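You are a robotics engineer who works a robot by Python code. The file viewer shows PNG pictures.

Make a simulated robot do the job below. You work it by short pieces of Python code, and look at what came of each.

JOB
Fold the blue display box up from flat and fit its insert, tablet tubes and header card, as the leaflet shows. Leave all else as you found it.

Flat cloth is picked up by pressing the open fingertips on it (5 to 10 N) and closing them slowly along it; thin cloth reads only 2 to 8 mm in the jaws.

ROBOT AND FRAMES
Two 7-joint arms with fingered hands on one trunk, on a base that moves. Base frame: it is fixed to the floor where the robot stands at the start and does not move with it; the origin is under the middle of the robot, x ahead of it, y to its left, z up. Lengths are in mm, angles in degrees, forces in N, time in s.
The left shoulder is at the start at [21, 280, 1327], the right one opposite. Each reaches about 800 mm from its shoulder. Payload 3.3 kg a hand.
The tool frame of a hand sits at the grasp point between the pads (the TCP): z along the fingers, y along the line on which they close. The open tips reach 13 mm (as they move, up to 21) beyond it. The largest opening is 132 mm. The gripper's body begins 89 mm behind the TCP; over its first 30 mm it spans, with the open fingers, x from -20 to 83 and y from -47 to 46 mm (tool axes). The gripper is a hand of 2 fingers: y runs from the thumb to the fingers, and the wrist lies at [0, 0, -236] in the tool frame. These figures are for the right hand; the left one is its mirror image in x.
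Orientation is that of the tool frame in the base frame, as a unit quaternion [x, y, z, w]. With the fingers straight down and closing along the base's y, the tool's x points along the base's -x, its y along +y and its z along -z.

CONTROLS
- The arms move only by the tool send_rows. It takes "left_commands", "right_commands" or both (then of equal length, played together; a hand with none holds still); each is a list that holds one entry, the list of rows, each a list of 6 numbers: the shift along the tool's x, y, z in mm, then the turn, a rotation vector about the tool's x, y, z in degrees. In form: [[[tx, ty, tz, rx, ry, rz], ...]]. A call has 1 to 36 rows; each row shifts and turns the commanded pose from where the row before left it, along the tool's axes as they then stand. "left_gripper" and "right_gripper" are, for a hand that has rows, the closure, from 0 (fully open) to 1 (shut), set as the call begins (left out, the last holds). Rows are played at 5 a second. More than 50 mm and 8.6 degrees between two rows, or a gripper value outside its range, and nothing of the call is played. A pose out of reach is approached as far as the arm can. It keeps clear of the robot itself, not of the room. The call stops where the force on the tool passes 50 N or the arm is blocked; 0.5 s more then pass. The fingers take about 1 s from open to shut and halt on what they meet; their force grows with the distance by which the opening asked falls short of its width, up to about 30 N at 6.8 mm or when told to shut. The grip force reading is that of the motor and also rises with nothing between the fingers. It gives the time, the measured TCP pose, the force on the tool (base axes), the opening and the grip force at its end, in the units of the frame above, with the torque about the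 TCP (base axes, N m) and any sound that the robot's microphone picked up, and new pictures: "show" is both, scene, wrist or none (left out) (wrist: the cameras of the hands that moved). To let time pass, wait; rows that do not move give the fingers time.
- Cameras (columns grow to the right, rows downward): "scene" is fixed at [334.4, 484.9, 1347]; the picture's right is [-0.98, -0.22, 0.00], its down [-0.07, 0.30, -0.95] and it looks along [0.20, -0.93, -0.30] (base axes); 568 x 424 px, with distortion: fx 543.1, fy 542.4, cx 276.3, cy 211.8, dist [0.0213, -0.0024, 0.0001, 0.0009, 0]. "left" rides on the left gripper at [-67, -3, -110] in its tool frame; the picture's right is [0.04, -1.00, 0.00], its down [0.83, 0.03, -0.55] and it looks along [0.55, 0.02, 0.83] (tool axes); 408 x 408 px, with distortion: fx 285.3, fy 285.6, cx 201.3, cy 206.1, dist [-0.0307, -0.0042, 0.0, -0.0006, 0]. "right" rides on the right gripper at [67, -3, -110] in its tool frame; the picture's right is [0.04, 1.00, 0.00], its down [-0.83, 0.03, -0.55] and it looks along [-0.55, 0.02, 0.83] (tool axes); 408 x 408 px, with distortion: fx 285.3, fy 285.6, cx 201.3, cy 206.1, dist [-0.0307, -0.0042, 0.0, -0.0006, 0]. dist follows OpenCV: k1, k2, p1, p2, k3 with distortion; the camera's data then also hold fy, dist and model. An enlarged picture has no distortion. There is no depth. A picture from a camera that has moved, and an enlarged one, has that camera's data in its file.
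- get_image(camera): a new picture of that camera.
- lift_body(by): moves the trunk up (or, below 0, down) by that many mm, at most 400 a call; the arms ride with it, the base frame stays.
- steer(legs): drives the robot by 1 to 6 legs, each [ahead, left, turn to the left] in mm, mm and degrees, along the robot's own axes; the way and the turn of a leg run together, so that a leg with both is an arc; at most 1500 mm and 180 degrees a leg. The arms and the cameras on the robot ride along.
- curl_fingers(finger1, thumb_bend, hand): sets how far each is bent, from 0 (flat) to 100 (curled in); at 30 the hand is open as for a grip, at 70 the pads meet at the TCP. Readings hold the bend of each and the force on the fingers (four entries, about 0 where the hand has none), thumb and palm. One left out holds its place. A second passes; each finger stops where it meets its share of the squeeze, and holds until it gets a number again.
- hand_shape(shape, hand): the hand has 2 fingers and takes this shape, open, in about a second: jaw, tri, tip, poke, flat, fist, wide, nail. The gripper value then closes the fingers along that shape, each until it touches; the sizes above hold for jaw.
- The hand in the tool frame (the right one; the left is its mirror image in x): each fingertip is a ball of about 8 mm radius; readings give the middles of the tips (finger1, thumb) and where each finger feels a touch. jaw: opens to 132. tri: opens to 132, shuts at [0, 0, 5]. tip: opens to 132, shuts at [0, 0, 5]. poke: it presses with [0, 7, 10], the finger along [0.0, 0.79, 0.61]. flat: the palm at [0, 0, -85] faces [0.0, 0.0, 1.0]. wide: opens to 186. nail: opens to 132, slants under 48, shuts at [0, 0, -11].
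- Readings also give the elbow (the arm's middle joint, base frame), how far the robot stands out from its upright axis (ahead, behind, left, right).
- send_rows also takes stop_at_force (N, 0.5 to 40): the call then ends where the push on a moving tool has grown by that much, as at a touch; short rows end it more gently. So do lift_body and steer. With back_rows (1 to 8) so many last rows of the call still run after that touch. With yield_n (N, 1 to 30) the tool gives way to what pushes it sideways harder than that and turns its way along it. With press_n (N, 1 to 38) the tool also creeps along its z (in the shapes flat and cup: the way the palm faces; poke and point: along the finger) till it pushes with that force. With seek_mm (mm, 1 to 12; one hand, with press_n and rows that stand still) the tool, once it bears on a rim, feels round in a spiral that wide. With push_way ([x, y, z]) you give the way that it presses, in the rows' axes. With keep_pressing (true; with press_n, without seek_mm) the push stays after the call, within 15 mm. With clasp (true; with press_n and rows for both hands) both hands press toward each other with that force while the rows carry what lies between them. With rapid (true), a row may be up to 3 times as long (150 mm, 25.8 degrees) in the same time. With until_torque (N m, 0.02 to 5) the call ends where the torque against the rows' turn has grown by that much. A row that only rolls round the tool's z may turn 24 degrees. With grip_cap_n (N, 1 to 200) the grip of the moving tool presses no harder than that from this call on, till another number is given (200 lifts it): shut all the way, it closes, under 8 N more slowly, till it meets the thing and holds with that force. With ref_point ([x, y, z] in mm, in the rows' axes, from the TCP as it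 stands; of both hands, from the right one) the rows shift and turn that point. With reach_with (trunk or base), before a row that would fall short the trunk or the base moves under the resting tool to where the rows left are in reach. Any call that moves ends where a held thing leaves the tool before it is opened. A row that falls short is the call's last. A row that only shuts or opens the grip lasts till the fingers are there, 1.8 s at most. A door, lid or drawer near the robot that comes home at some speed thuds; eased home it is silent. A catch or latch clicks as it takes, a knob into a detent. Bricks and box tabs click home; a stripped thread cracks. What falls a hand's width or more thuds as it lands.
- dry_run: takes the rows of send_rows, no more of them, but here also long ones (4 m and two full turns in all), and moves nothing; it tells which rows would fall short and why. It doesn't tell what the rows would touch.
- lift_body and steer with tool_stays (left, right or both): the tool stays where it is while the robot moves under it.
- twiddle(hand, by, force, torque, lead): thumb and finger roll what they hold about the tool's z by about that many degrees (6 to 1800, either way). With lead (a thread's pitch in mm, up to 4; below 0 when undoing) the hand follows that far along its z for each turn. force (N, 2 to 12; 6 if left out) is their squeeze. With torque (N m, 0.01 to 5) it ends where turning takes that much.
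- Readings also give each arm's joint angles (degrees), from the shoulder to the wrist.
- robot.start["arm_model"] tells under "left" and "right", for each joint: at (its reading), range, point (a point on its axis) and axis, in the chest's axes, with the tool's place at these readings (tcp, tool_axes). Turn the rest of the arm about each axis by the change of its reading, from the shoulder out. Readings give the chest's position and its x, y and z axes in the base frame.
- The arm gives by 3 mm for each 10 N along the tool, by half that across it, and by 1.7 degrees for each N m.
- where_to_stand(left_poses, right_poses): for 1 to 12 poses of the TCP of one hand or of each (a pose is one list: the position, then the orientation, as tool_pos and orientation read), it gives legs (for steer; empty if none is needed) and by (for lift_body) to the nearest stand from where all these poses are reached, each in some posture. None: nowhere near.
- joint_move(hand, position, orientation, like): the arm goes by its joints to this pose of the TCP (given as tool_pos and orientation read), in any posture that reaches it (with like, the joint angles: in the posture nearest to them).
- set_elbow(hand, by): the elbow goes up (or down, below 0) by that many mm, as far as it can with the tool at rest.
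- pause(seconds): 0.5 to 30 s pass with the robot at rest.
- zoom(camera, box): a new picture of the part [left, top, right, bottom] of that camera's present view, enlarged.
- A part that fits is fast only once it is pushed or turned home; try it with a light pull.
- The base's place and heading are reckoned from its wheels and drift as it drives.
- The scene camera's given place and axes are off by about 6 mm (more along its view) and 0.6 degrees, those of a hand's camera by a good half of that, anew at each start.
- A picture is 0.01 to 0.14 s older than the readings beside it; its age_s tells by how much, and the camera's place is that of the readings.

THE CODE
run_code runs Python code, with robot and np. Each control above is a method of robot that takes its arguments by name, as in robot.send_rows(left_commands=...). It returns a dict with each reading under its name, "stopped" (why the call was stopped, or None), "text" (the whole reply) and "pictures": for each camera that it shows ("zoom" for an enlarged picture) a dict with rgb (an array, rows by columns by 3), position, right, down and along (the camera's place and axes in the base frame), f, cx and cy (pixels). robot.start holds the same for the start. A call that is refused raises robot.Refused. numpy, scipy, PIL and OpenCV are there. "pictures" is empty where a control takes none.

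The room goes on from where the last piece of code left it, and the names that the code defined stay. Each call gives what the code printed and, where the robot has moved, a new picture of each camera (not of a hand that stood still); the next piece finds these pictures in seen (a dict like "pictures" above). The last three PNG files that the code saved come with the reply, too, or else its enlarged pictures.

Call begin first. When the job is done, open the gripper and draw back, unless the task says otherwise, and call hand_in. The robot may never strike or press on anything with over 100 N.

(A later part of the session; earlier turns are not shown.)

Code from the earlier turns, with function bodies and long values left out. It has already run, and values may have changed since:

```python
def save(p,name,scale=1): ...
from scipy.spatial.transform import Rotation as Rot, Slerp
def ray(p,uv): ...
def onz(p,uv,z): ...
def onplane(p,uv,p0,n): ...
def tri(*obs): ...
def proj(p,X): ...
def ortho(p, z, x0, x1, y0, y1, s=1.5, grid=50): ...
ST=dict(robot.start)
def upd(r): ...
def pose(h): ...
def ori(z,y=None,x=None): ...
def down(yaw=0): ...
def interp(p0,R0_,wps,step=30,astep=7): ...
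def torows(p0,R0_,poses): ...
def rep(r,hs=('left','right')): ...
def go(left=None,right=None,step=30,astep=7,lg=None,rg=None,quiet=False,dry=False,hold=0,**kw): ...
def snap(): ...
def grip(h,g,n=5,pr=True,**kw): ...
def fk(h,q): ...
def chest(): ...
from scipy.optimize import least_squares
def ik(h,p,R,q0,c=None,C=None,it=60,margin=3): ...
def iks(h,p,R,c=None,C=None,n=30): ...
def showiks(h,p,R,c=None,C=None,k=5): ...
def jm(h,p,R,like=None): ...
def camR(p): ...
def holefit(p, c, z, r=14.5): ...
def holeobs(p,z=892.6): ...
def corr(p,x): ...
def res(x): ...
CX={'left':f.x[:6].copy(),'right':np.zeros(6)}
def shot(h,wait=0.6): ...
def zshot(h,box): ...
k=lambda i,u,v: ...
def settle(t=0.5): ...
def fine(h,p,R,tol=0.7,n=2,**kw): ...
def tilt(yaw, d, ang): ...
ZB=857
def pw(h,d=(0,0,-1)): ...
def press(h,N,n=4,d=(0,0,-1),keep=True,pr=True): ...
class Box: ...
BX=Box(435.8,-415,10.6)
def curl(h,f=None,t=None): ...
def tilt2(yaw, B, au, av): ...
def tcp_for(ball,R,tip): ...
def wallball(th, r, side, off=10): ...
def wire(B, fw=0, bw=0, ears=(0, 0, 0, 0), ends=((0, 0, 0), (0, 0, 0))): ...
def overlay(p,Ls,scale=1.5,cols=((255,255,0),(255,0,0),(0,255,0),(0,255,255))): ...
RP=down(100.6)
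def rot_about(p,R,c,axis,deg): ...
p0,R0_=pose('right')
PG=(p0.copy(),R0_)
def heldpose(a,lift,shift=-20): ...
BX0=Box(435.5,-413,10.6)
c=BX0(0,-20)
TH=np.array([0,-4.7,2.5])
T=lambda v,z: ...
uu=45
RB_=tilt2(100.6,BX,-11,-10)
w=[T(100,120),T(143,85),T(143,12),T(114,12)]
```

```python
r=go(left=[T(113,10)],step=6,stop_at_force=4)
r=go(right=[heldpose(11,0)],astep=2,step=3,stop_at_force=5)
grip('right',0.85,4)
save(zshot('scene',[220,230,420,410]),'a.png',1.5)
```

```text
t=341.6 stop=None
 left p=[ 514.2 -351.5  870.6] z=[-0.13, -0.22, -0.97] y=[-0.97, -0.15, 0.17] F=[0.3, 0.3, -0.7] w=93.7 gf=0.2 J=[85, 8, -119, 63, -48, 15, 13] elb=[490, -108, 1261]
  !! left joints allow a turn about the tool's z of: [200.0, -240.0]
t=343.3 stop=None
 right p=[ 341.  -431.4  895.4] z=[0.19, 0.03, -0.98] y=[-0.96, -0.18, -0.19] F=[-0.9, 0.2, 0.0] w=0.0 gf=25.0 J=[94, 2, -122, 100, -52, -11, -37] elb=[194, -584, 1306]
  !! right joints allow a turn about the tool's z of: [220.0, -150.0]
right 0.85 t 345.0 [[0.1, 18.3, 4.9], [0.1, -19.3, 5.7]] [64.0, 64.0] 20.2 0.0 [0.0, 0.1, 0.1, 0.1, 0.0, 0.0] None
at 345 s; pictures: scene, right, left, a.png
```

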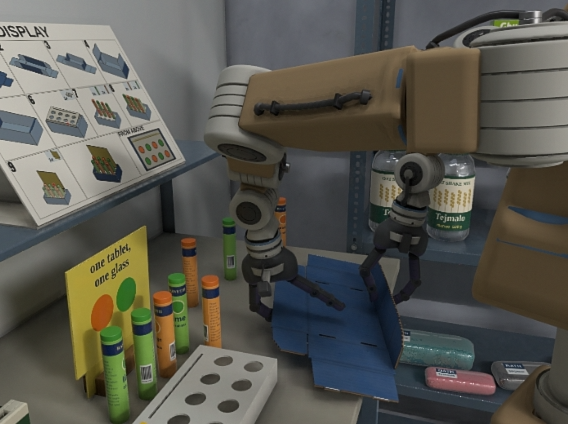

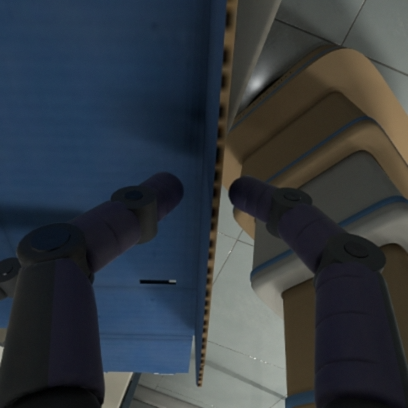

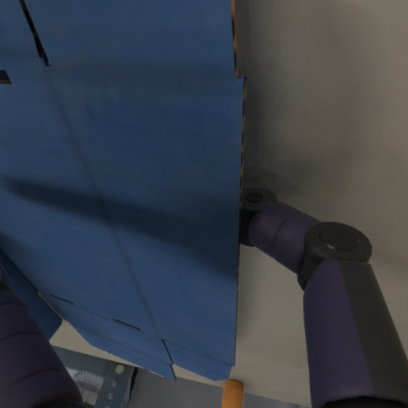

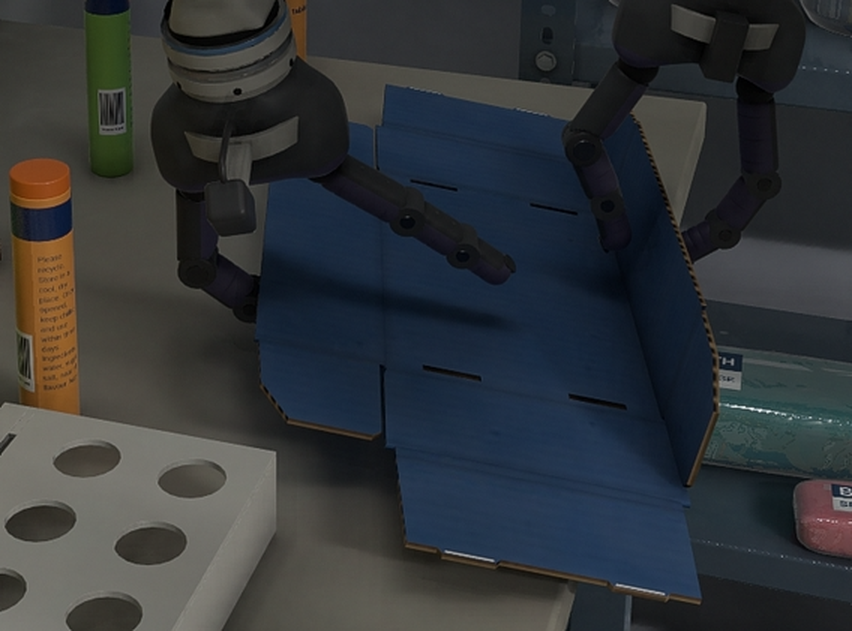

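```python
grip('right',0.72,3)
p0,R0_=pose('right')
RH=tilt2(10.6,BX,0,10)
w=[(p0-R0_.apply([0,0,60]),R0_),(BX(-62,-20,100),RH),(BX(-62,10,45),RH)]
go(right=w,dry=True)
r=go(right=w[:1],step=12)
r=go(right=w[1:],step=20,rg=0.6)
r=go(right=[(BX(-62,10,5),RH)],step=3,stop_at_force=10)
r=press('right',24);print(r['left_force'],r['left_finger forces'])
A=shot('left',0);B=shot('right',0)
save(np.hstack([overlay(A,[wire(BX,fw=90,bw=25)],1.7),overlay(B,[wire(BX,fw=90,bw=25)],1.7)]),'a.png')
```

```text
right 0.72 t 346.2 [[-0.5, 26.6, 4.8], [-0.4, -26.9, 5.2]] [59.0, 59.0] 36.3 0.0 [0.0, 0.1, 0.0, 0.1, 0.1, 0.0] None
every row is in reach
right fingertips at the last pose, as now bent (base frame): [[434.0, -451.0, 897.0], [444.0, -503.0, 897.0]]
t=347.7 stop=None
 right p=[ 329.9 -433.2  955.4] z=[0.19, 0.03, -0.98] y=[-0.96, -0.18, -0.19] F=[0.2, 0.4, 0.2] w=36.5 gf=0.1 J=[103, 5, -117, 109, -56, -6, -31] elb=[181, -592, 1351]
  !! right joints allow a turn about the tool's z of: [210.0, -150.0]
t=351.6 stop=None
 right p=[ 438.5 -475.8  900.5] z=[0.17, 0.03, -0.99] y=[-0.18, 0.98, 0.0] F=[0.2, 0.0, -0.4] w=52.0 gf=0.1 J=[87, -4, -111, 62, -61, 3, 25] elb=[205, -556, 1270]
  !! right joints allow a turn about the tool's z of: [180.0, -220.0]
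t=354.4 stop=stopped in row 12 (right hand): the force on the tool changed by as much as was asked; the commanded pose now lies on the row's line, as far along as the tool got
 right p=[ 436.8 -475.3  875. ] z=[0.17, 0.04, -0.98] y=[-0.19, 0.98, 0.01] F=[0.0, 0.3, 4.7] w=52.8 gf=0.0 J=[84, -5, -113, 58, -58, 2, 22] elb=[208, -552, 1250]
  !! right joints allow a turn about the tool's z of: [220.0, -220.0] | stopped in row 12 (right hand): the force on the tool changed by as much as was asked; the commanded pose now lies on the row's line, as far along as the tool got
t=355.8 stop=None
 right p=[ 437.6 -475.5  866.9] z=[0.17, 0.04, -0.98] y=[-0.19, 0.98, 0.0] F=[-1.8, -0.7, 16.7] w=52.4 gf=0.1 J=[83, -5, -113, 56, -57, 2, 22] elb=[209, -549, 1249]
  !! right joints allow a turn about the tool's z of: [220.0, -220.0]
[0.3, 0.5, -2.8] [0.0, 0.0, 0.0, 0.0, 2.5, 0.0]
at 356 s; pictures: scene, right, left, a.png
```

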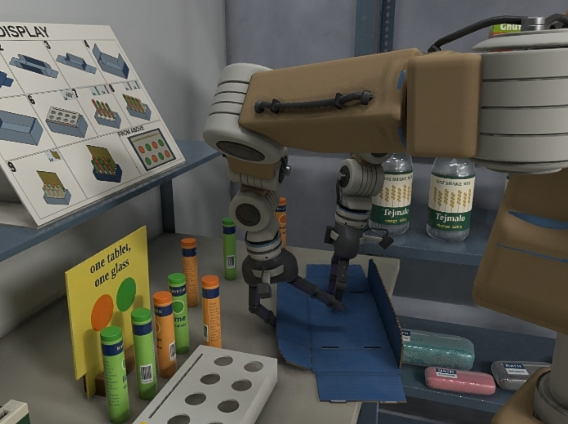

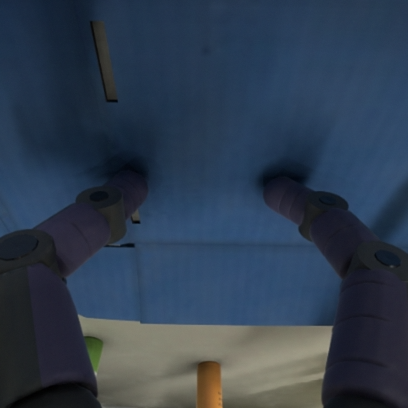

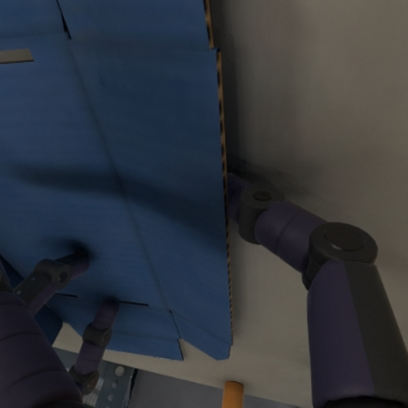

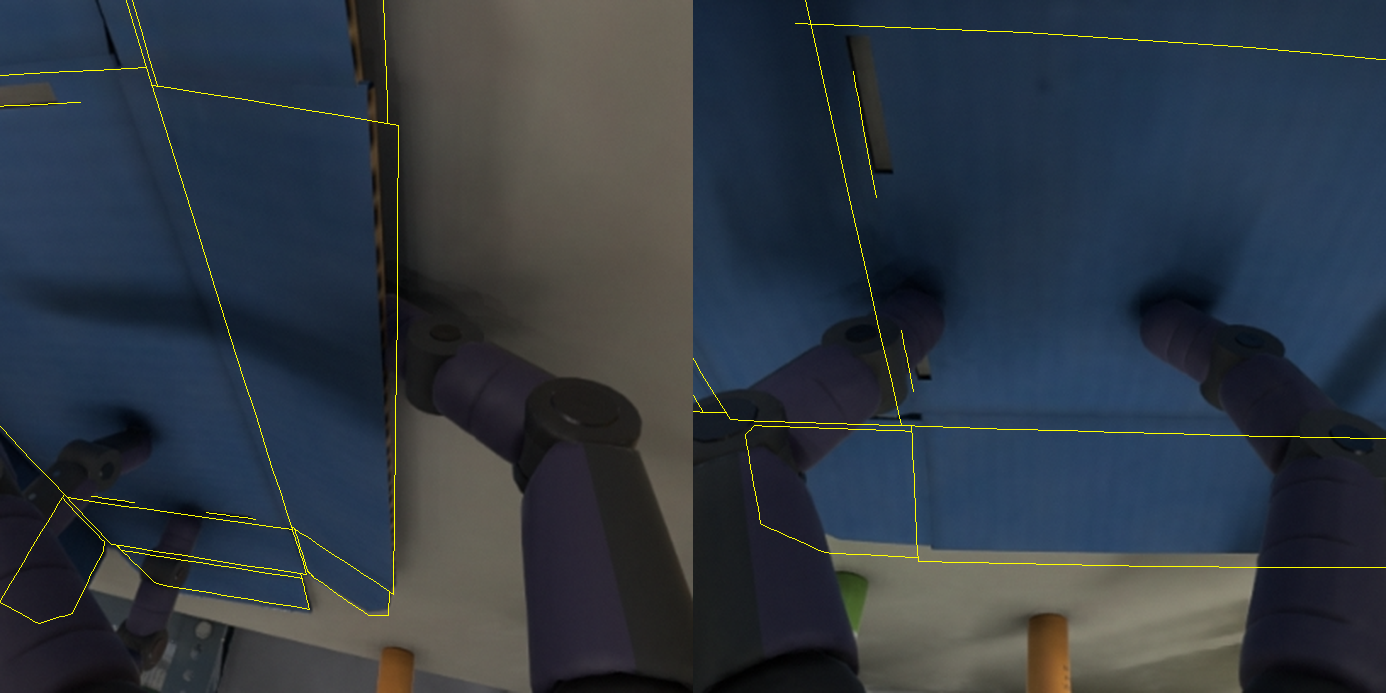

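```python
print(BX.inv(onz(A,(55/1.7,92/1.7),ZB)),BX.inv(onz(B,((858-694)/1.7,37/1.7),ZB)),BX.inv(onz(B,((885-694)/1.7,171/1.7),ZB)),BX.inv(onz(B,((925-694)/1.7,377/1.7),ZB)))
c=BX(3,-6.5);BX.set(c[0],c[1],11.2)
r=press('right',26,pr=False)
for th in (30,45,60,80,100,112,120,127):
    r=go(left=[T(*wallball(th,50,1,11))],step=5,stop_at_force=10,hold=3,quiet=True);print(th,r.get('left_mean force'),r['left_finger forces'],r['right_force'])
    if r['stopped']:break
A=shot('left',2)
r=go(left=[T(*wallball(th,50,1,11)) for th in (110,95,80,70)],step=5,quiet=True)
B=shot('left',1)
save(np.hstack([overlay(A,[wire(BX,fw=90,bw=126)],1.7),overlay(B,[wire(BX,fw=90,bw=90)],1.7)]),'a.png')
```

```text
[103.9  42.6   0. ] [-99.5 -54.1   0. ] [-98.6 -27.5   0. ] [-97.   40.9   0. ]
30 [2.45, -1.06, -2.73] [0.1, 0.0, 0.1, 0.0, 4.2, 0.0] [-3.2, 1.5, 26.5]
45 [1.62, 0.5, -4.73] [0.0, 0.0, 0.1, 0.1, 3.6, 0.0] [-1.9, 0.4, 23.5]
60 [2.25, -0.12, -3.41] [0.1, 0.0, 0.0, 0.0, 4.2, 0.1] [-3.1, 1.2, 25.3]
80 [3.34, 0.35, -3.5] [0.1, 0.1, 0.1, 0.0, 2.9, 0.0] [-2.6, 0.7, 24.7]
100 [3.83, -0.27, -1.56] [0.1, 0.1, 0.0, 0.1, 3.6, 0.0] [-3.2, 0.8, 25.8]
112 [3.42, 1.2, 0.02] [0.0, 0.1, 0.0, 0.1, 2.5, 0.0] [-2.4, 0.6, 25.1]
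120 [2.97, 1.11, 1.0] [0.0, 0.1, 0.1, 0.0, 3.3, 0.0] [-2.0, 0.0, 24.8]
127 [3.19, 1.01, 1.75] [0.0, 0.0, 0.0, 0.0, 2.9, 0.1] [-1.0, 0.7, 23.3]
at 378 s; pictures: scene, left, a.png
```

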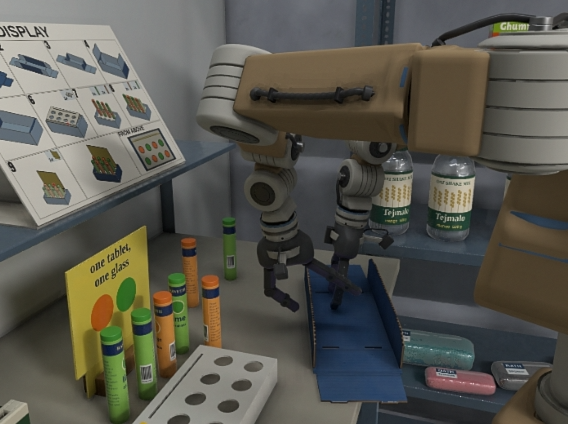

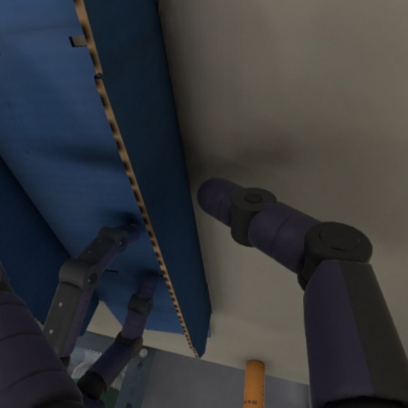

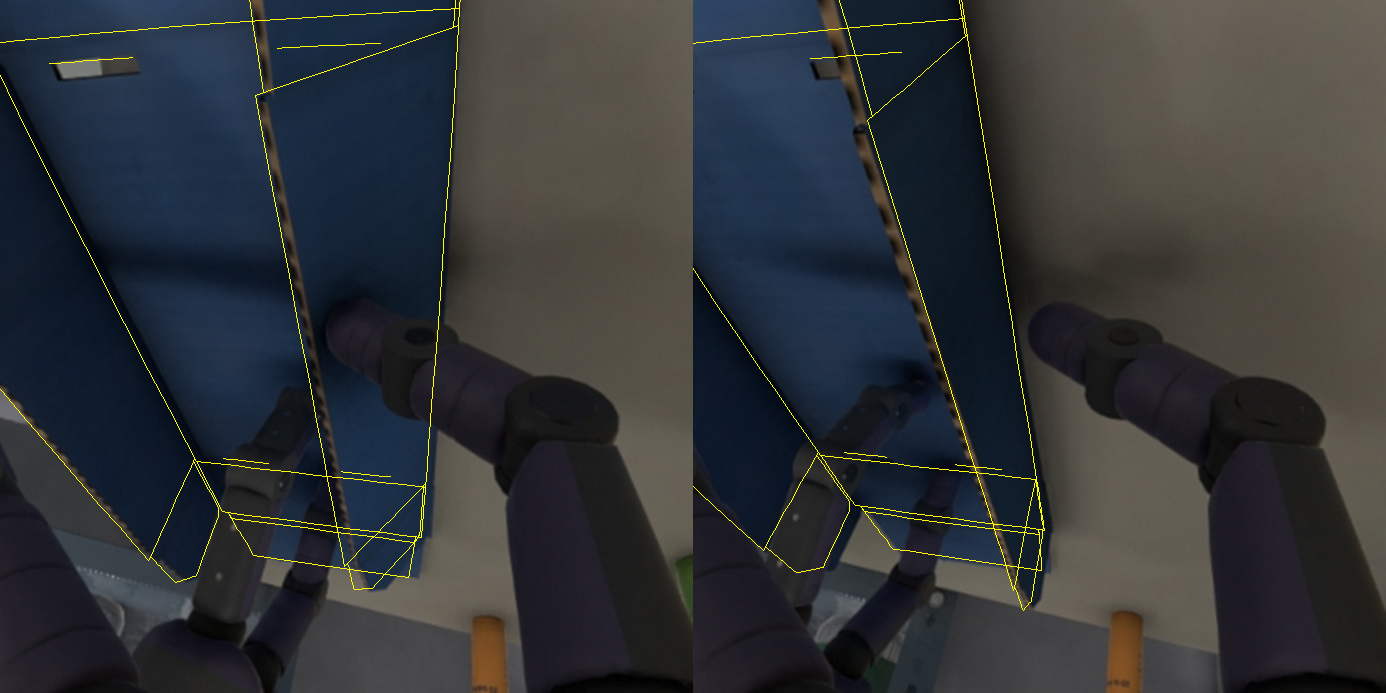

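```python
p0,R0_=pose('left')
r=go(left=[(p0+[0,0,60],R0_),(BX(170,0,135),down(101))],step=20)
r=upd(robot.hand_shape(shape='wide',hand='left'))
for g in (0.8,0.7,0.6,0.5,0.4,0.3,0.2,0.1,0): grip('left',g,5)
A=shot('left')
save(overlay(A,[wire(BX,fw=90,bw=92)],2.2),'a.png')
```

```text
t=380.4 stop=None
 left p=[ 377.9 -248.9  991.5] z=[0.0, -0.0, -1.0] y=[-0.98, -0.19, -0.0] F=[0.6, -0.4, 0.3] w=94.5 gf=0.0 J=[106, 10, -108, 120, -70, 6, 62] elb=[490, -96, 1365]
  !! left joints allow a turn about the tool's z of: [240.0, -110.0]
left 0.8 t 385.0 [[-0.1, 25.4, 4.9], [0.4, -26.7, 5.0]] [59.0, 59.0] 36.8 0.2 [0.0, 0.0, 0.0, 0.0, 0.1, 0.0] None
left 0.7 t 386.8 [[0.2, 36.8, 5.5], [-0.1, -36.3, 4.7]] [53.0, 54.0] 55.4 0.1 [0.0, 0.0, 0.1, 0.0, 0.0, 0.0] None
left 0.6 t 388.2 [[0.0, 45.0, 5.8], [-0.3, -45.7, 5.3]] [48.0, 48.0] 75.1 0.1 [0.1, 0.0, 0.1, 0.0, 0.1, 0.1] None
left 0.5 t 389.8 [[0.6, 54.8, 6.0], [0.0, -55.2, 5.2]] [42.0, 43.0] 91.9 0.1 [0.0, 0.0, 0.1, 0.0, 0.0, 0.0] None
left 0.4 t 391.5 [[-0.5, 63.5, 6.1], [0.3, -65.6, 4.8]] [37.0, 36.0] 111.8 0.0 [0.1, 0.1, 0.0, 0.0, 0.0, 0.0] None
left 0.3 t 393.1 [[-0.8, 72.4, 6.1], [0.2, -73.9, 4.9]] [30.0, 30.0] 131.3 0.0 [0.1, 0.0, 0.0, 0.0, 0.0, 0.1] None
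left 0.2 t 399.1 [[0.6, 82.1, 1.5], [-0.3, -82.3, -0.2]] [23.0, 17.0] 144.1 0.1 [0.0, 0.0, 0.1, 0.0, 0.1, 0.0] None
left 0.1 t 400.7 [[-0.5, 92.2, -6.1], [-0.6, -91.8, -6.9]] [13.0, 1.0] 167.2 0.1 [0.0, 0.0, 0.0, 0.0, 0.1, 0.1] None
left 0 t 402.1 [[0.1, 102.7, -12.8], [0.0, -101.3, -14.5]] [1.0, 0.0] 185.6 0.1 [0.0, 0.0, 0.0, 0.0, 0.2, 0.0] None
at 403 s; pictures: scene, left, a.png
```

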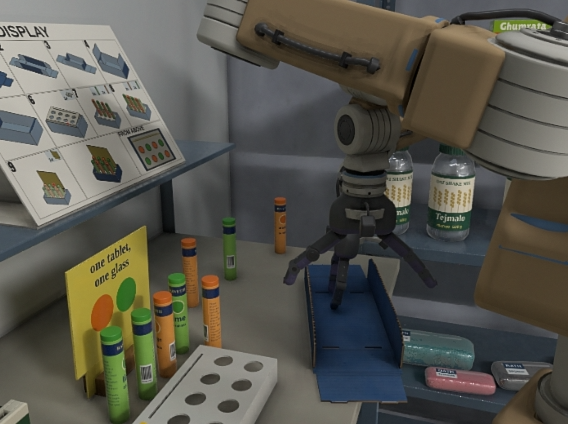

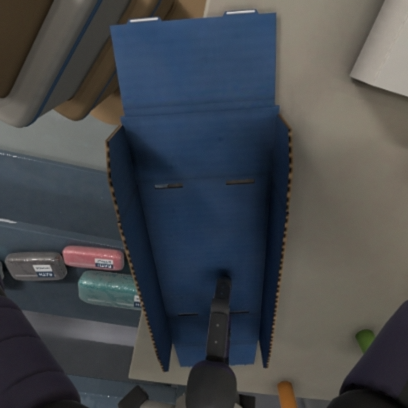

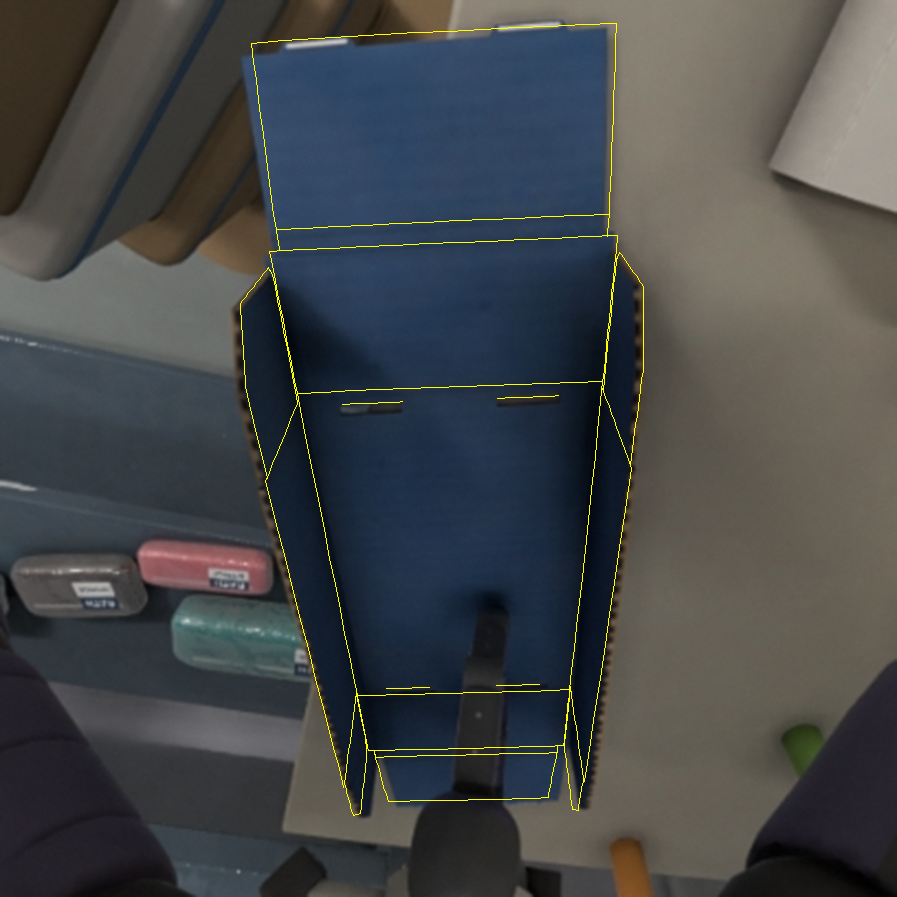

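```python
def fitbox(obs,B=None,sc=1):
    B=B or BX
    def rs(x):
        b=Box(*x);return np.concatenate([proj(p,b(*m))[0]-((np.array(uv)+.5)/sc-.5) for p,m,uv in obs])
    f=least_squares(rs,[B.c[0],B.c[1],B.a]);print('fit',f.x,'res',f.fun);B.set(*f.x)
fitbox([(A,(238.5,-60),(243,57)),(A,(238.5,60),(606,27)),(A,(-238.5,-60),(396,805)),(A,(-238.5,60),(556,803)),(A,(101.5,-48),(341,410)),(A,(101.5,-21),(402,408)),(A,(101.5,21),(497,403)),(A,(101.5,48),(558,400))],sc=2.2)
def earball(e,r=42,off=10):
    a=np.radians(e);return 104.5+r*np.cos(a)+off*np.sin(a),67-r*np.sin(a)+off*np.cos(a)
def wide_g(v): return 1-(2*v-16)/186
def tipz(v): return float(np.interp(v,[0,74,82,92,102],[5,5,0.5,-6.5,-13.5]))
RE=tilt2(BX.a+90,BX,-25,0)
def earpose(su,u,v,w,R): return (tcp_for(BX(su*u,0,w),R,[0,0,tipz(v)]),R)
w=[earpose(1,146,92,90,RE),earpose(1,146,92,40,RE)]+[earpose(1,*earball(e),40,RE) for e in (0,30,60,90,110,128)]
go(left=w,dry=True)
```

```text
fit [ 410.7 -417.1   12.3] res [ 0.4 -0.2  0.1  0.7  0.3 -0.5  0.1 -2.   0.3  0.5 -0.1 -0.1 -0.5 -0.2 -0.5 -0.4]
every row is in reach
left fingertips at the last pose, as now bent (base frame): [[289.0, -347.0, 915.0], [488.0, -302.0, 916.0]]
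at 403 s; pictures: scene
```

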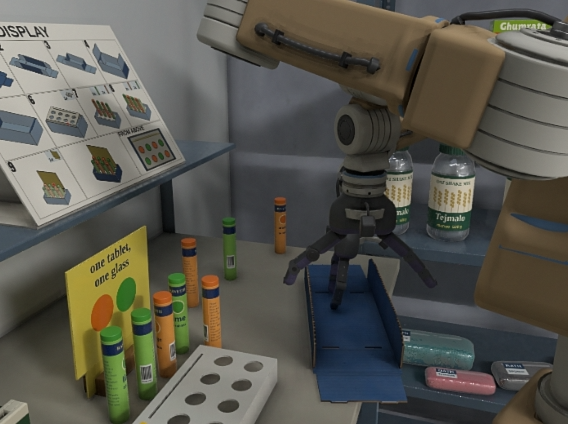

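```python
r=go(left=w[:1],lg=0.1,step=15)
r=go(left=w[1:2],step=10,stop_at_force=4)
def ears(h,su,es,R,w=40,r_=42):
    for e in es:
        u,v=earball(e,r_)
        r=go(**{h:[earpose(su,u,v,w,R)],h[0]+'g':wide_g(v)},step=4,hold=3,quiet=True,grip_cap_n=12)
        print(e,round(v,1),r[h+'_fingertips'],r[h+'_finger forces'][0],r[h+'_finger forces'][4],r.get(h+'_mean force'),r['stopped'])
        if r['stopped']:break
ears('left',1,(5,25,45,65,85),RE)
A=shot('left')
save(overlay(A,[wire(BX,fw=90,bw=92,ears=(85,0,85,0))],2),'a.png');save(zshot('scene',[270,270,440,420]),'b.png',1.3)
```

```text
t=404.0 stop=None
 left p=[ 378.9 -276.1  942. ] z=[0.09, -0.41, -0.91] y=[-0.98, -0.22, -0.0] F=[0.3, -0.5, 0.5] w=170.8 gf=0.1 J=[92, 20, -114, 132, -58, -36, 59] elb=[517, -54, 1291]
  !! left joints allow a turn about the tool's z of: [230.0, -110.0]
t=407.0 stop=None
 left p=[ 378.8 -277.3  891.9] z=[0.09, -0.41, -0.91] y=[-0.98, -0.22, 0.0] F=[0.5, 0.6, 0.3] w=168.4 gf=0.1 J=[82, 21, -118, 124, -49, -42, 44] elb=[517, -45, 1247]
  !! left joints allow a turn about the tool's z of: [220.0, -130.0]
5 73.3 [[0.0, 63.4, 7.6], [-0.6, -64.3, 5.9]] 0.7 0.6 [-0.55, 0.33, 0.56] None
25 58.3 [[-0.2, 52.4, 6.1], [-0.2, -52.4, 4.6]] 2.0 2.2 [-0.49, -0.87, 0.34] None
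45 44.4 [[-0.1, 45.3, 5.6], [0.5, -45.0, 4.7]] 4.4 5.2 [-1.82, 6.17, 0.98] None
65 33.2 [[0.0, 46.6, 5.1], [-0.1, -45.7, 5.2]] 8.0 6.4 [-4.05, 12.77, 2.25] None
85 26.0 [[0.2, 48.0, 5.1], [0.7, -47.7, 4.9]] 11.6 9.6 [-5.57, 19.39, 7.62] None
at 416 s; pictures: scene, right, left, a.png, b.png
```

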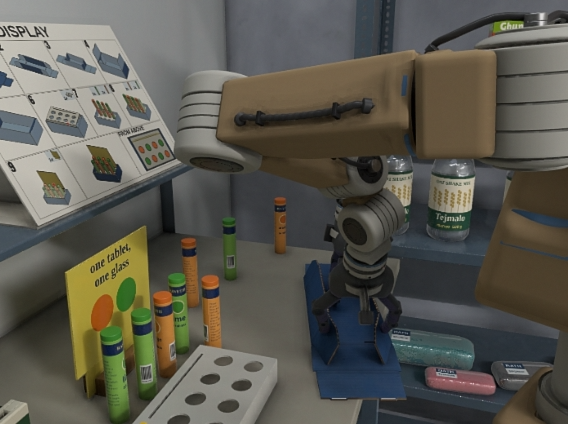

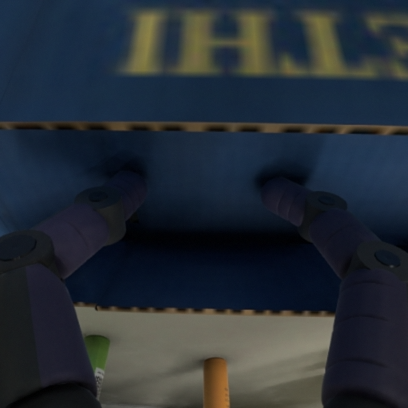

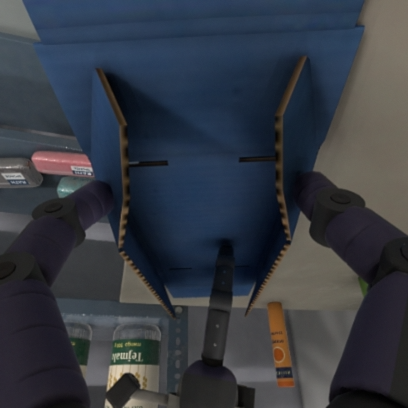

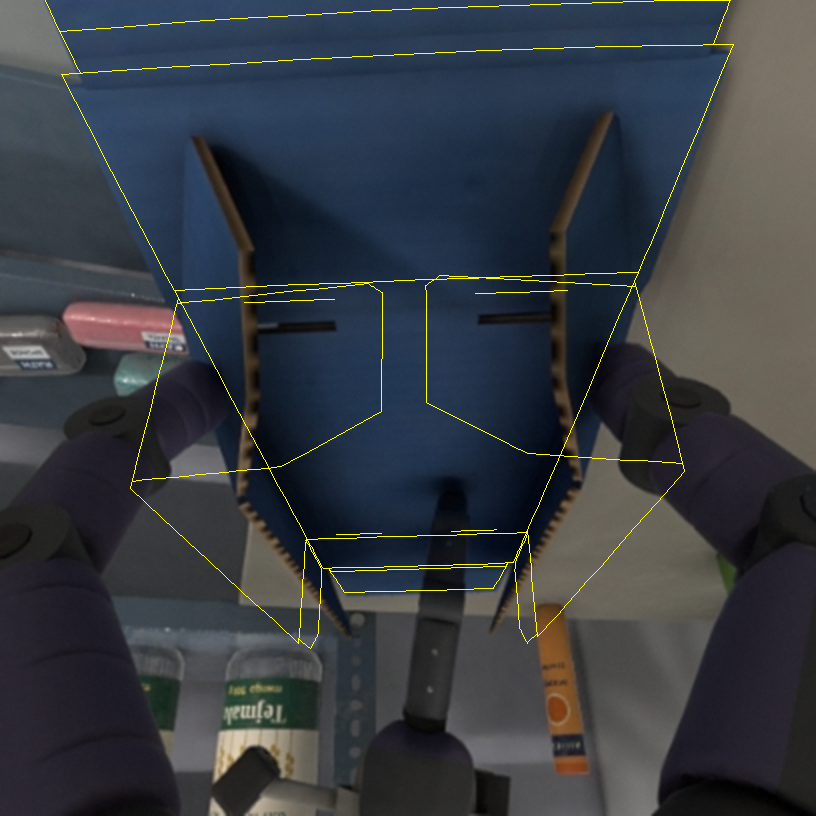

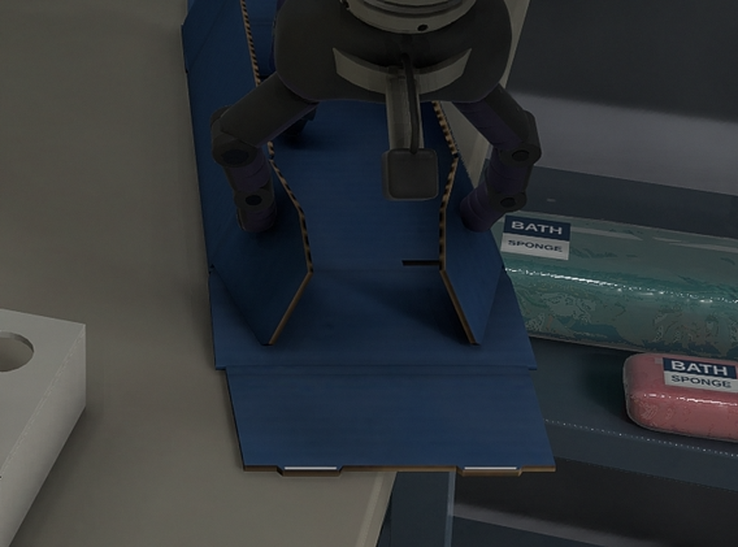

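```python
r=go(left=[earpose(1,146,92,40,RE)],lg=0.1,step=5)
r=go(left=[earpose(1,165,92,110,RE)],step=15)
A=shot('left')
save(overlay(A,[wire(BX,fw=90,bw=92,ears=(0,0,0,0))],2.2),'a.png')
print(ST['right_force'])
```

```text
t=418.4 stop=None
 left p=[ 382.  -283.3  887.3] z=[0.09, -0.42, -0.9] y=[-0.97, -0.22, 0.0] F=[0.7, 0.2, -1.0] w=167.8 gf=0.1 J=[81, 21, -117, 122, -48, -42, 42] elb=[514, -43, 1241]
  !! left joints allow a turn about the tool's z of: [220.0, -140.0]
t=420.1 stop=None
 left p=[ 376.7 -262.1  960.6] z=[0.09, -0.42, -0.9] y=[-0.98, -0.21, -0.0] F=[-0.7, -0.1, -1.0] w=167.8 gf=0.0 J=[96, 21, -114, 138, -61, -36, 64] elb=[518, -51, 1308]
  !! left joints allow a turn about the tool's z of: [230.0, -110.0]
[1.2, -8.6, 27.4]
at 421 s; pictures: scene, left, a.png
```

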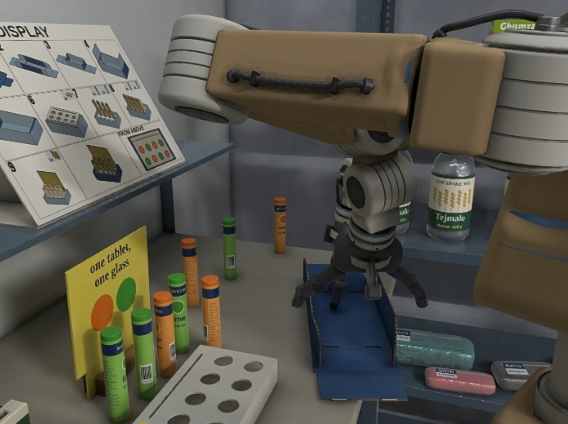

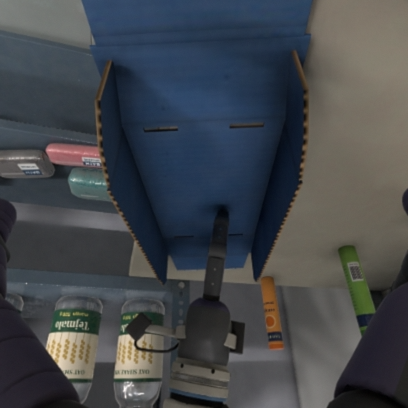

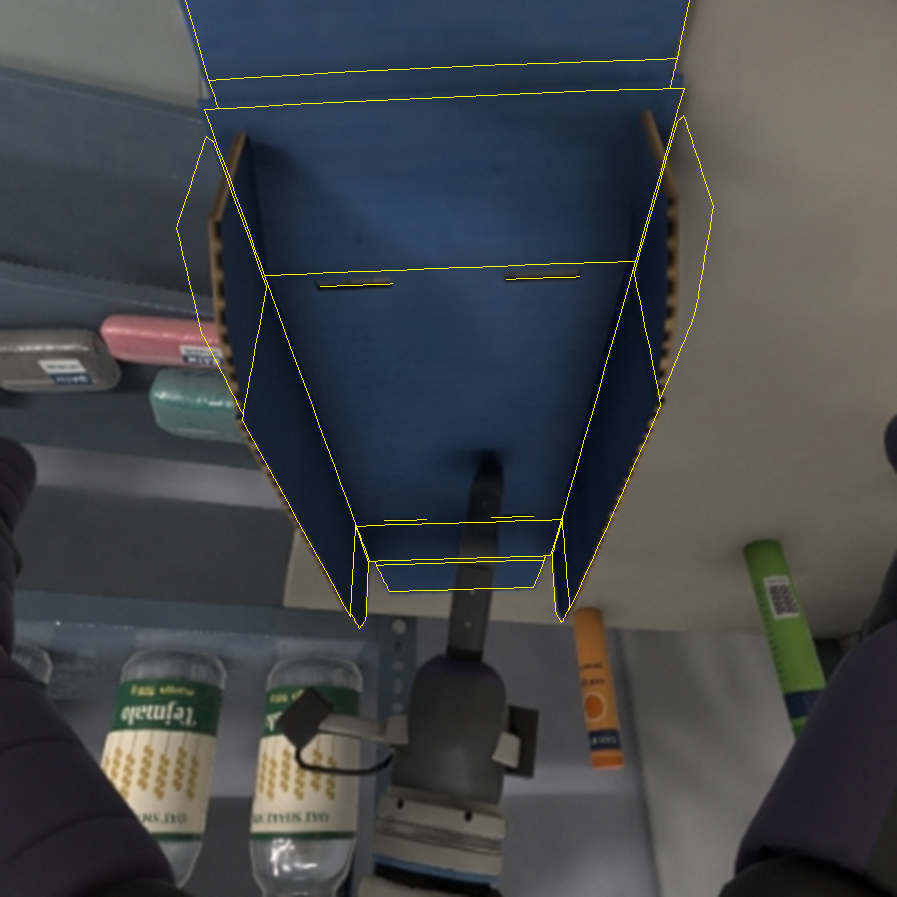

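```python
press('right',22,pr=False)
RE=tilt2(BX.a+90,BX,-38,0)
w=[earpose(1,175,92,70,RE),earpose(1,159,92,16,RE)]
go(left=w+[earpose(1,*earball(e,52),16,RE) for e in (0,30,60,90,110,128)],dry=True)
def ears(h,su,es,R,w=16,r_=52,fmax=3.5):
    for e in es:
        u,v=earball(e,r_)
        r=go(**{h:[earpose(su,u,v,w,R)],h[0]+'g':wide_g(v)},step=4,hold=3,quiet=True)
        ff=r[h+'_finger forces'];print(e,round(v,1),[t[1] for t in r[h+'_fingertips']],ff[0],ff[4],r.get(h+'_mean force'),r['stopped'])
        if r['stopped'] or max(ff)>fmax:return False
    return True
r=go(left=w[:1],step=15)
r=go(left=w[1:],step=8,stop_at_force=4)
if not r['stopped']: ears('left',1,(5,15,25,35,45,55),RE)
save(zshot('scene',[270,270,440,420]),'b.png',1.3)
```

```text
every row is in reach
left fingertips at the last pose, as now bent (base frame): [[302.0, -349.0, 883.0], [482.0, -311.0, 882.0]]
t=423.1 stop=None
 left p=[ 374.8 -249.9  920.9] z=[0.13, -0.6, -0.79] y=[-0.98, -0.21, 0.0] F=[-0.3, -0.8, 0.4] w=167.8 gf=0.0 J=[67, 45, -111, 138, -25, -57, 6] elb=[510, 80, 1198]
  !! left joints allow a turn about the tool's z of: [180.0, -160.0]
t=425.9 stop=None
 left p=[ 378.3 -265.   869.8] z=[0.13, -0.6, -0.79] y=[-0.98, -0.21, -0.0] F=[-0.5, -0.2, 0.8] w=167.8 gf=0.0 J=[55, 43, -110, 126, -7, -54, -15] elb=[489, 86, 1151]
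  !! left joints allow a turn about the tool's z of: [170.0, -200.0]
5 72.4 [73.3, -72.6] 0.1 0.0 [-0.21, 0.11, 0.07] None
15 63.2 [45.2, -50.3] 0.7 0.8 [0.05, -0.41, 0.04] None
25 54.1 [50.9, -54.8] 0.6 0.5 [-0.3, 1.23, -0.3] None
35 45.4 [27.1, -26.7] 0.8 0.8 [0.15, 0.67, 0.02] None
45 37.3 [36.1, -37.3] 0.7 0.7 [-0.36, 1.27, -0.09] None
55 30.1 [23.5, -28.9] 0.8 0.6 [-0.39, 1.94, -0.09] None
at 434 s; pictures: scene, right, left, b.png
```

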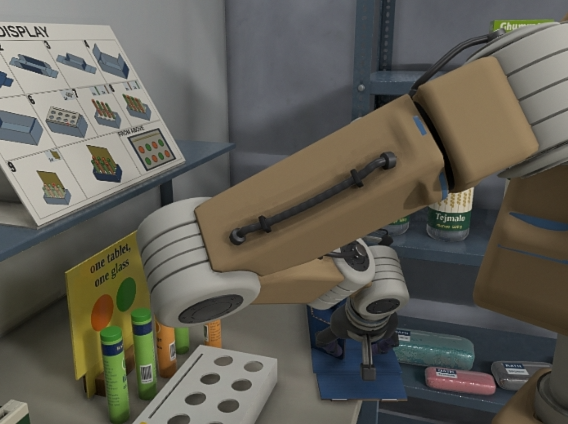

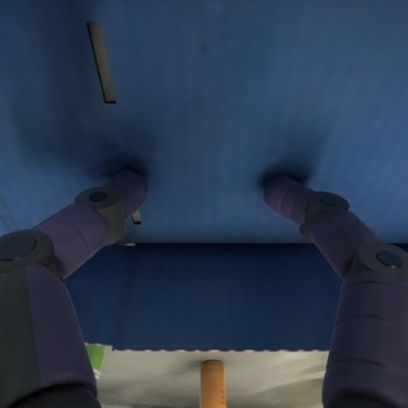

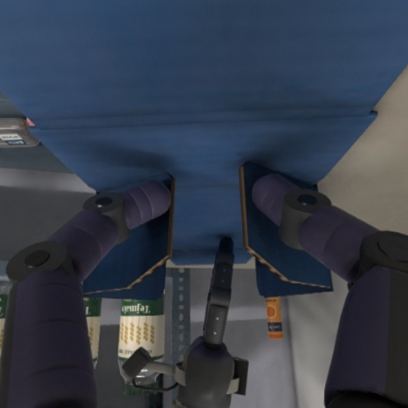

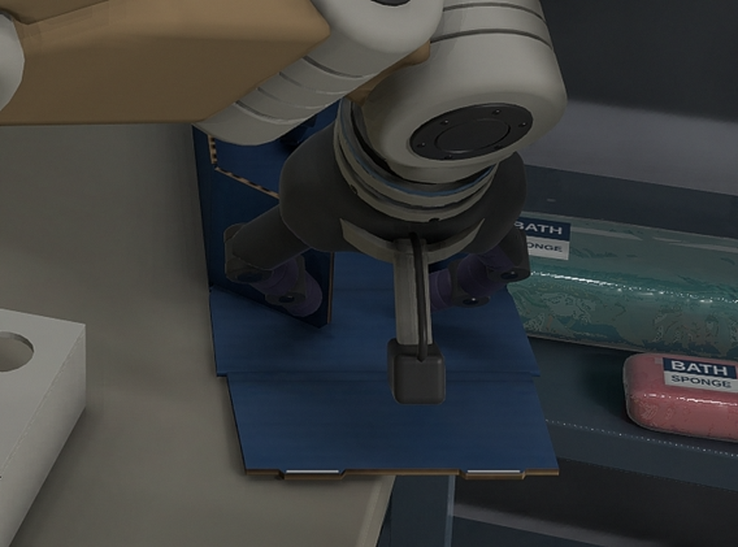

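```python
def earpush(h,su,us,R,w=16):
    for u in us:
        r=go(**{h:[earpose(su,u,26,w,R)]},step=4,hold=3,quiet=True)
        ff=r[h+'_finger forces'];print(u,[t[1] for t in r[h+'_fingertips']],ff[0],ff[4],r.get(h+'_mean force'),r['stopped'],BX.inv(pose(h)[0]))
        if r['stopped'] or max(ff)>4:return False
earpush('left',1,(130,115,100,88),RE)
A=shot('left',1.5)
earpush('left',1,(105,135),RE)
r=go(left=[(BX(165,0,110),tilt2(BX.a+90,BX,-15,0))],step=15,quiet=True)
B=shot('left')
save(np.hstack([overlay(A,[wire(BX,fw=90,bw=92,ears=(125,0,125,0))],1.7),overlay(B,[wire(BX,fw=90,bw=92,ears=(90,0,90,0))],1.7)]),'a.png')
```

```text
130 [23.5, -28.9] 1.0 1.0 [-0.49, 2.13, -0.11] None [134.7  -1.9  18.5]
115 [23.6, -28.6] 0.9 1.2 [-0.53, 1.79, -0.65] None [118.1  -0.5  19.8]
100 [23.6, -28.7] 0.8 0.8 [-0.47, 1.61, -0.05] None [102.5   0.4  20.6]
88 [23.4, -27.5] 1.0 0.9 [-0.93, 1.73, 0.27] None [90.4 -1.1 21. ]
105 [24.2, -29.1] 0.2 0.2 [-0.42, 0.05, -0.09] None [107.3   2.2  18.2]
135 [30.4, -30.1] 0.0 0.1 [-0.14, -0.28, 0.11] None [138.7  -0.8  19.7]
at 449 s; pictures: scene, left, a.png
```

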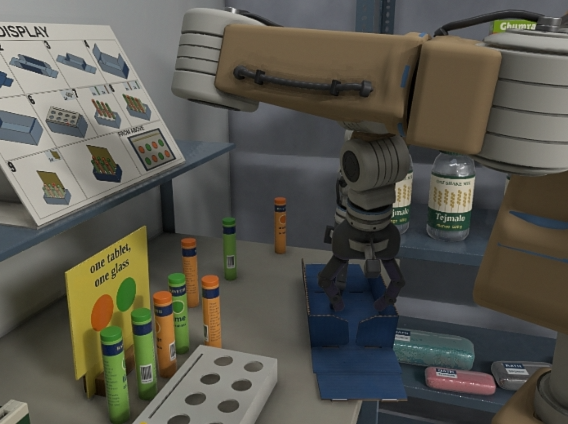

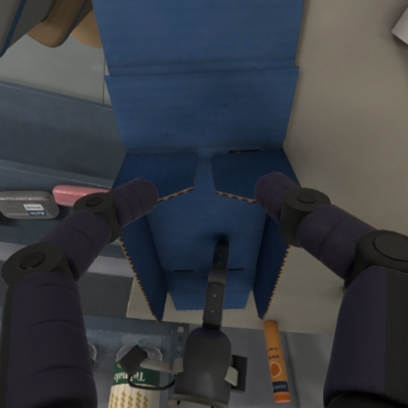

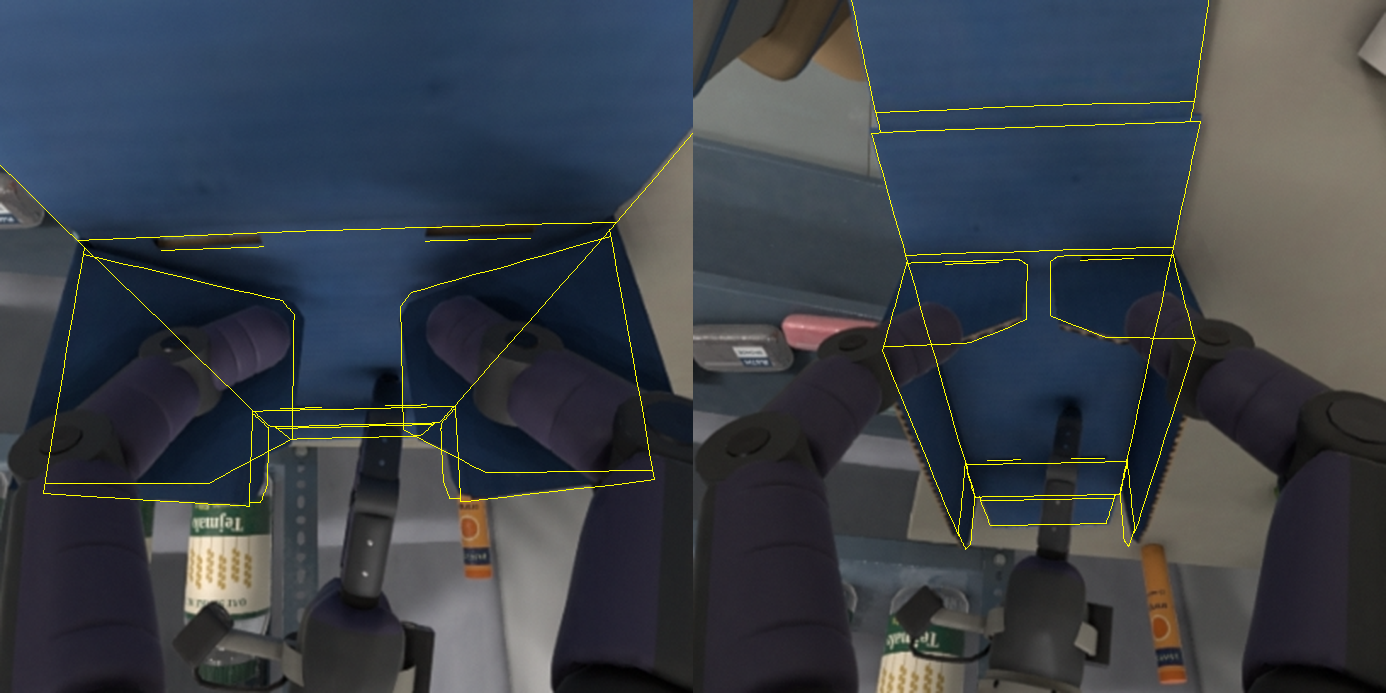

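```python
r=go(left=[((430,-130,1040),down(100))],step=20)
p0,R0_=pose('right')
r=go(right=[(p0+[0,0,100],R0_)],step=20,quiet=True)
w=[(BX(0,0,110),down(100)),(BX(0,0,110),down(192.3))]
go(right=w+[(BX(0,0,10),down(192.3)),((405,-448,867),down(192.3))],dry=True)
r=go(right=w,rg=0,astep=8)
A=shot('right');save(overlay(A,[wire(BX,fw=90,bw=90,ears=(90,0,97,0))],2),'a.png')
```

```text
t=450.9 stop=None
 left p=[ 426.2 -129.2 1040.2] z=[-0.0, -0.0, -1.0] y=[-0.98, -0.18, 0.0] F=[-0.2, -0.3, -0.1] w=44.0 gf=0.0 J=[119, 37, -112, 140, -70, 11, 53] elb=[510, 45, 1409]
  !! left joints allow a turn about the tool's z of: [220.0, -120.0]
right hand would fall short: row 28, 31 (row 28: the arm would meet the robot's body; short by 11.0 mm and 0.0 degrees; another posture of the arm reaches the last pose; with reach_with the robot looks for a place from which the rows are in reach)
right fingertips at the last pose, as now bent (base frame): [[412.0, -483.0, 861.0], [397.0, -414.0, 862.0]]
t=458.0 stop=None
 right p=[ 410.8 -417.   966.5] z=[-0.0, -0.0, -1.0] y=[0.22, -0.98, 0.0] F=[-0.6, -0.3, 1.0] w=131.5 gf=0.0 J=[103, -17, -124, 66, -59, 26, -138] elb=[224, -494, 1349]
  !! right joints allow a turn about the tool's z of: [330.0, 0.0]
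at 459 s; pictures: scene, right, left, a.png
```

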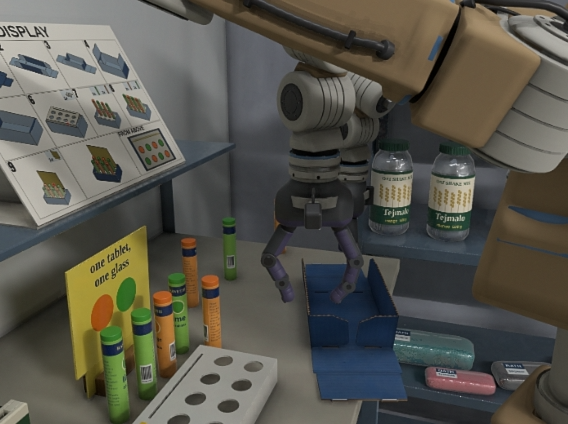

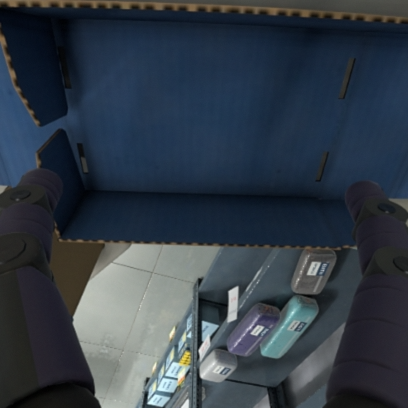

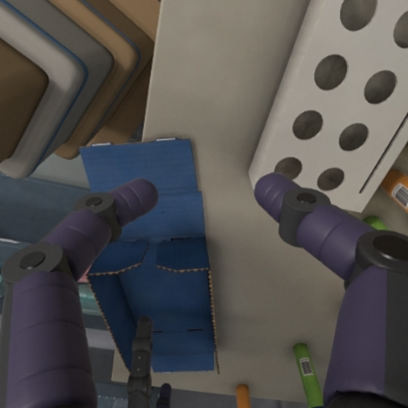

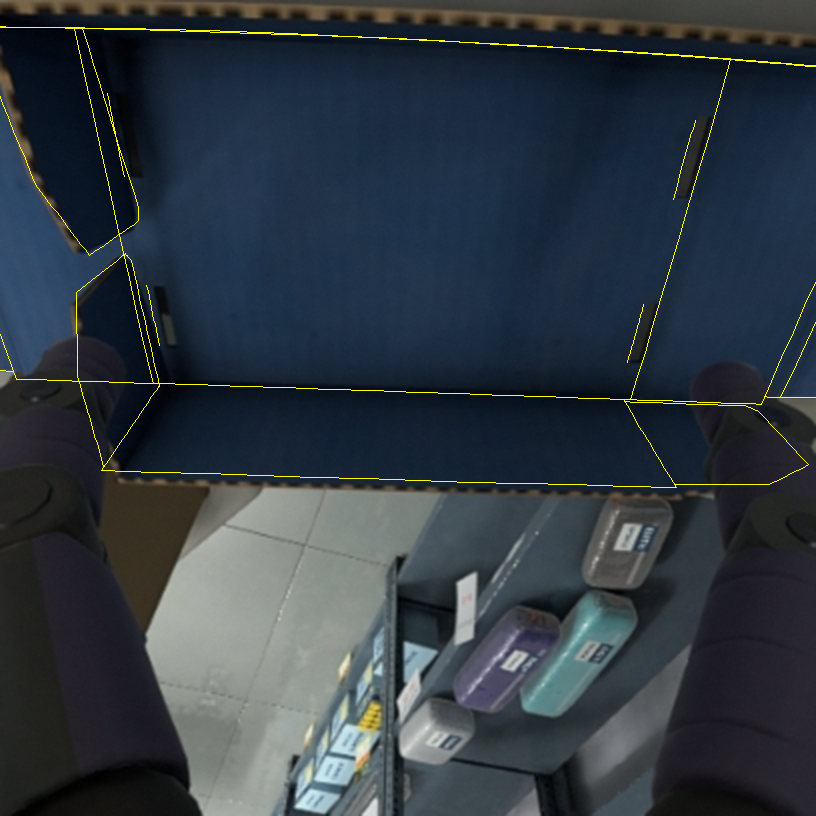

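```python
CX['right']=np.array([-1.5,0,0,0,-0.45,0])
A=shot('right',0);print(proj(A,BX(-101.5,48))*2,proj(A,BX(101.5,-48))*2)
r=upd(robot.set_elbow(hand='right',by=-50));rep(r,['right'])
w=[(BX(-5,0,10),down(192.3),8),((403,-462,867),down(192.3),4),((405,-448,868),down(192.3),1),((405,-448,868),down(100),11),((405,-448,868),down(10),11)]
r=go(right=w,dry=True)
```

```text
[[704.3 118.9]] [[167.6 345.5]]
t=459.7 stop=None
 right p=[ 410.7 -417.6  966.2] z=[0.0, 0.0, -1.0] y=[0.21, -0.98, 0.0] F=[-0.3, 0.0, 1.2] w=131.5 gf=0.1 J=[93, -14, -102, 56, -81, 9, -154] elb=[228, -502, 1301]
right hand would fall short: row 6, 7, 8 (row 6: the arm would meet the robot's body; short by 13.0 mm and 0.0 degrees; another posture of the arm reaches the last pose; with reach_with the robot looks for a place from which the rows are in reach)
right fingertips at the last pose, as now bent (base frame): [[392.0, -376.0, 864.0], [418.0, -523.0, 864.0]]
at 460 s; pictures: scene
```

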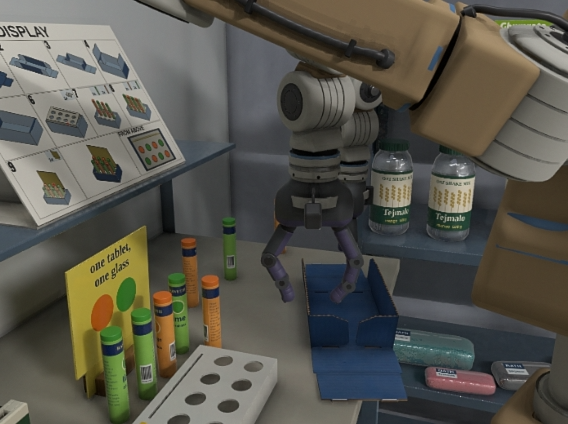

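```python
RD=down(192.3)
w=[(BX(-28,0,105),RD,2),(BX(-28,0,20),RD,8),(BX(-28,0,6),RD,4)]
r=go(right=w,dry=True)
if 'every row' in r['text']:
    r=go(right=w[:2])
    r=go(right=[(BX(-28,0,2),RD)],step=2.5,stop_at_force=3,quiet=True)
    press('right',12,keep=False)
    p0,R0_=pose('right')
    r=go(right=[(p0+[-8,-48,0],R0_)],step=3,press_n=12,push_way=pw('right'))
    p0,R0_=pose('right')
    r=go(right=[(p0+[0,0,15],R0_),((408,-450,970),RD)],step=15)
    A=shot('right');save(ortho(A,ZB,300,520,-620,-280,2.5,20),'a.png')
```

```text
right hand would fall short: row 10, 11, 12, 13, 14 (row 10: the arm would meet the robot's body; short by 7.0 mm and 0.0 degrees; the last pose is in reach with the trunk moved by -50.0 mm; with reach_with the robot looks for a place from which the rows are in reach)
right fingertips at the last pose, as now bent (base frame): [[432.0, -517.0, 859.0], [401.0, -372.0, 859.0]]
at 460 s; pictures: scene
```

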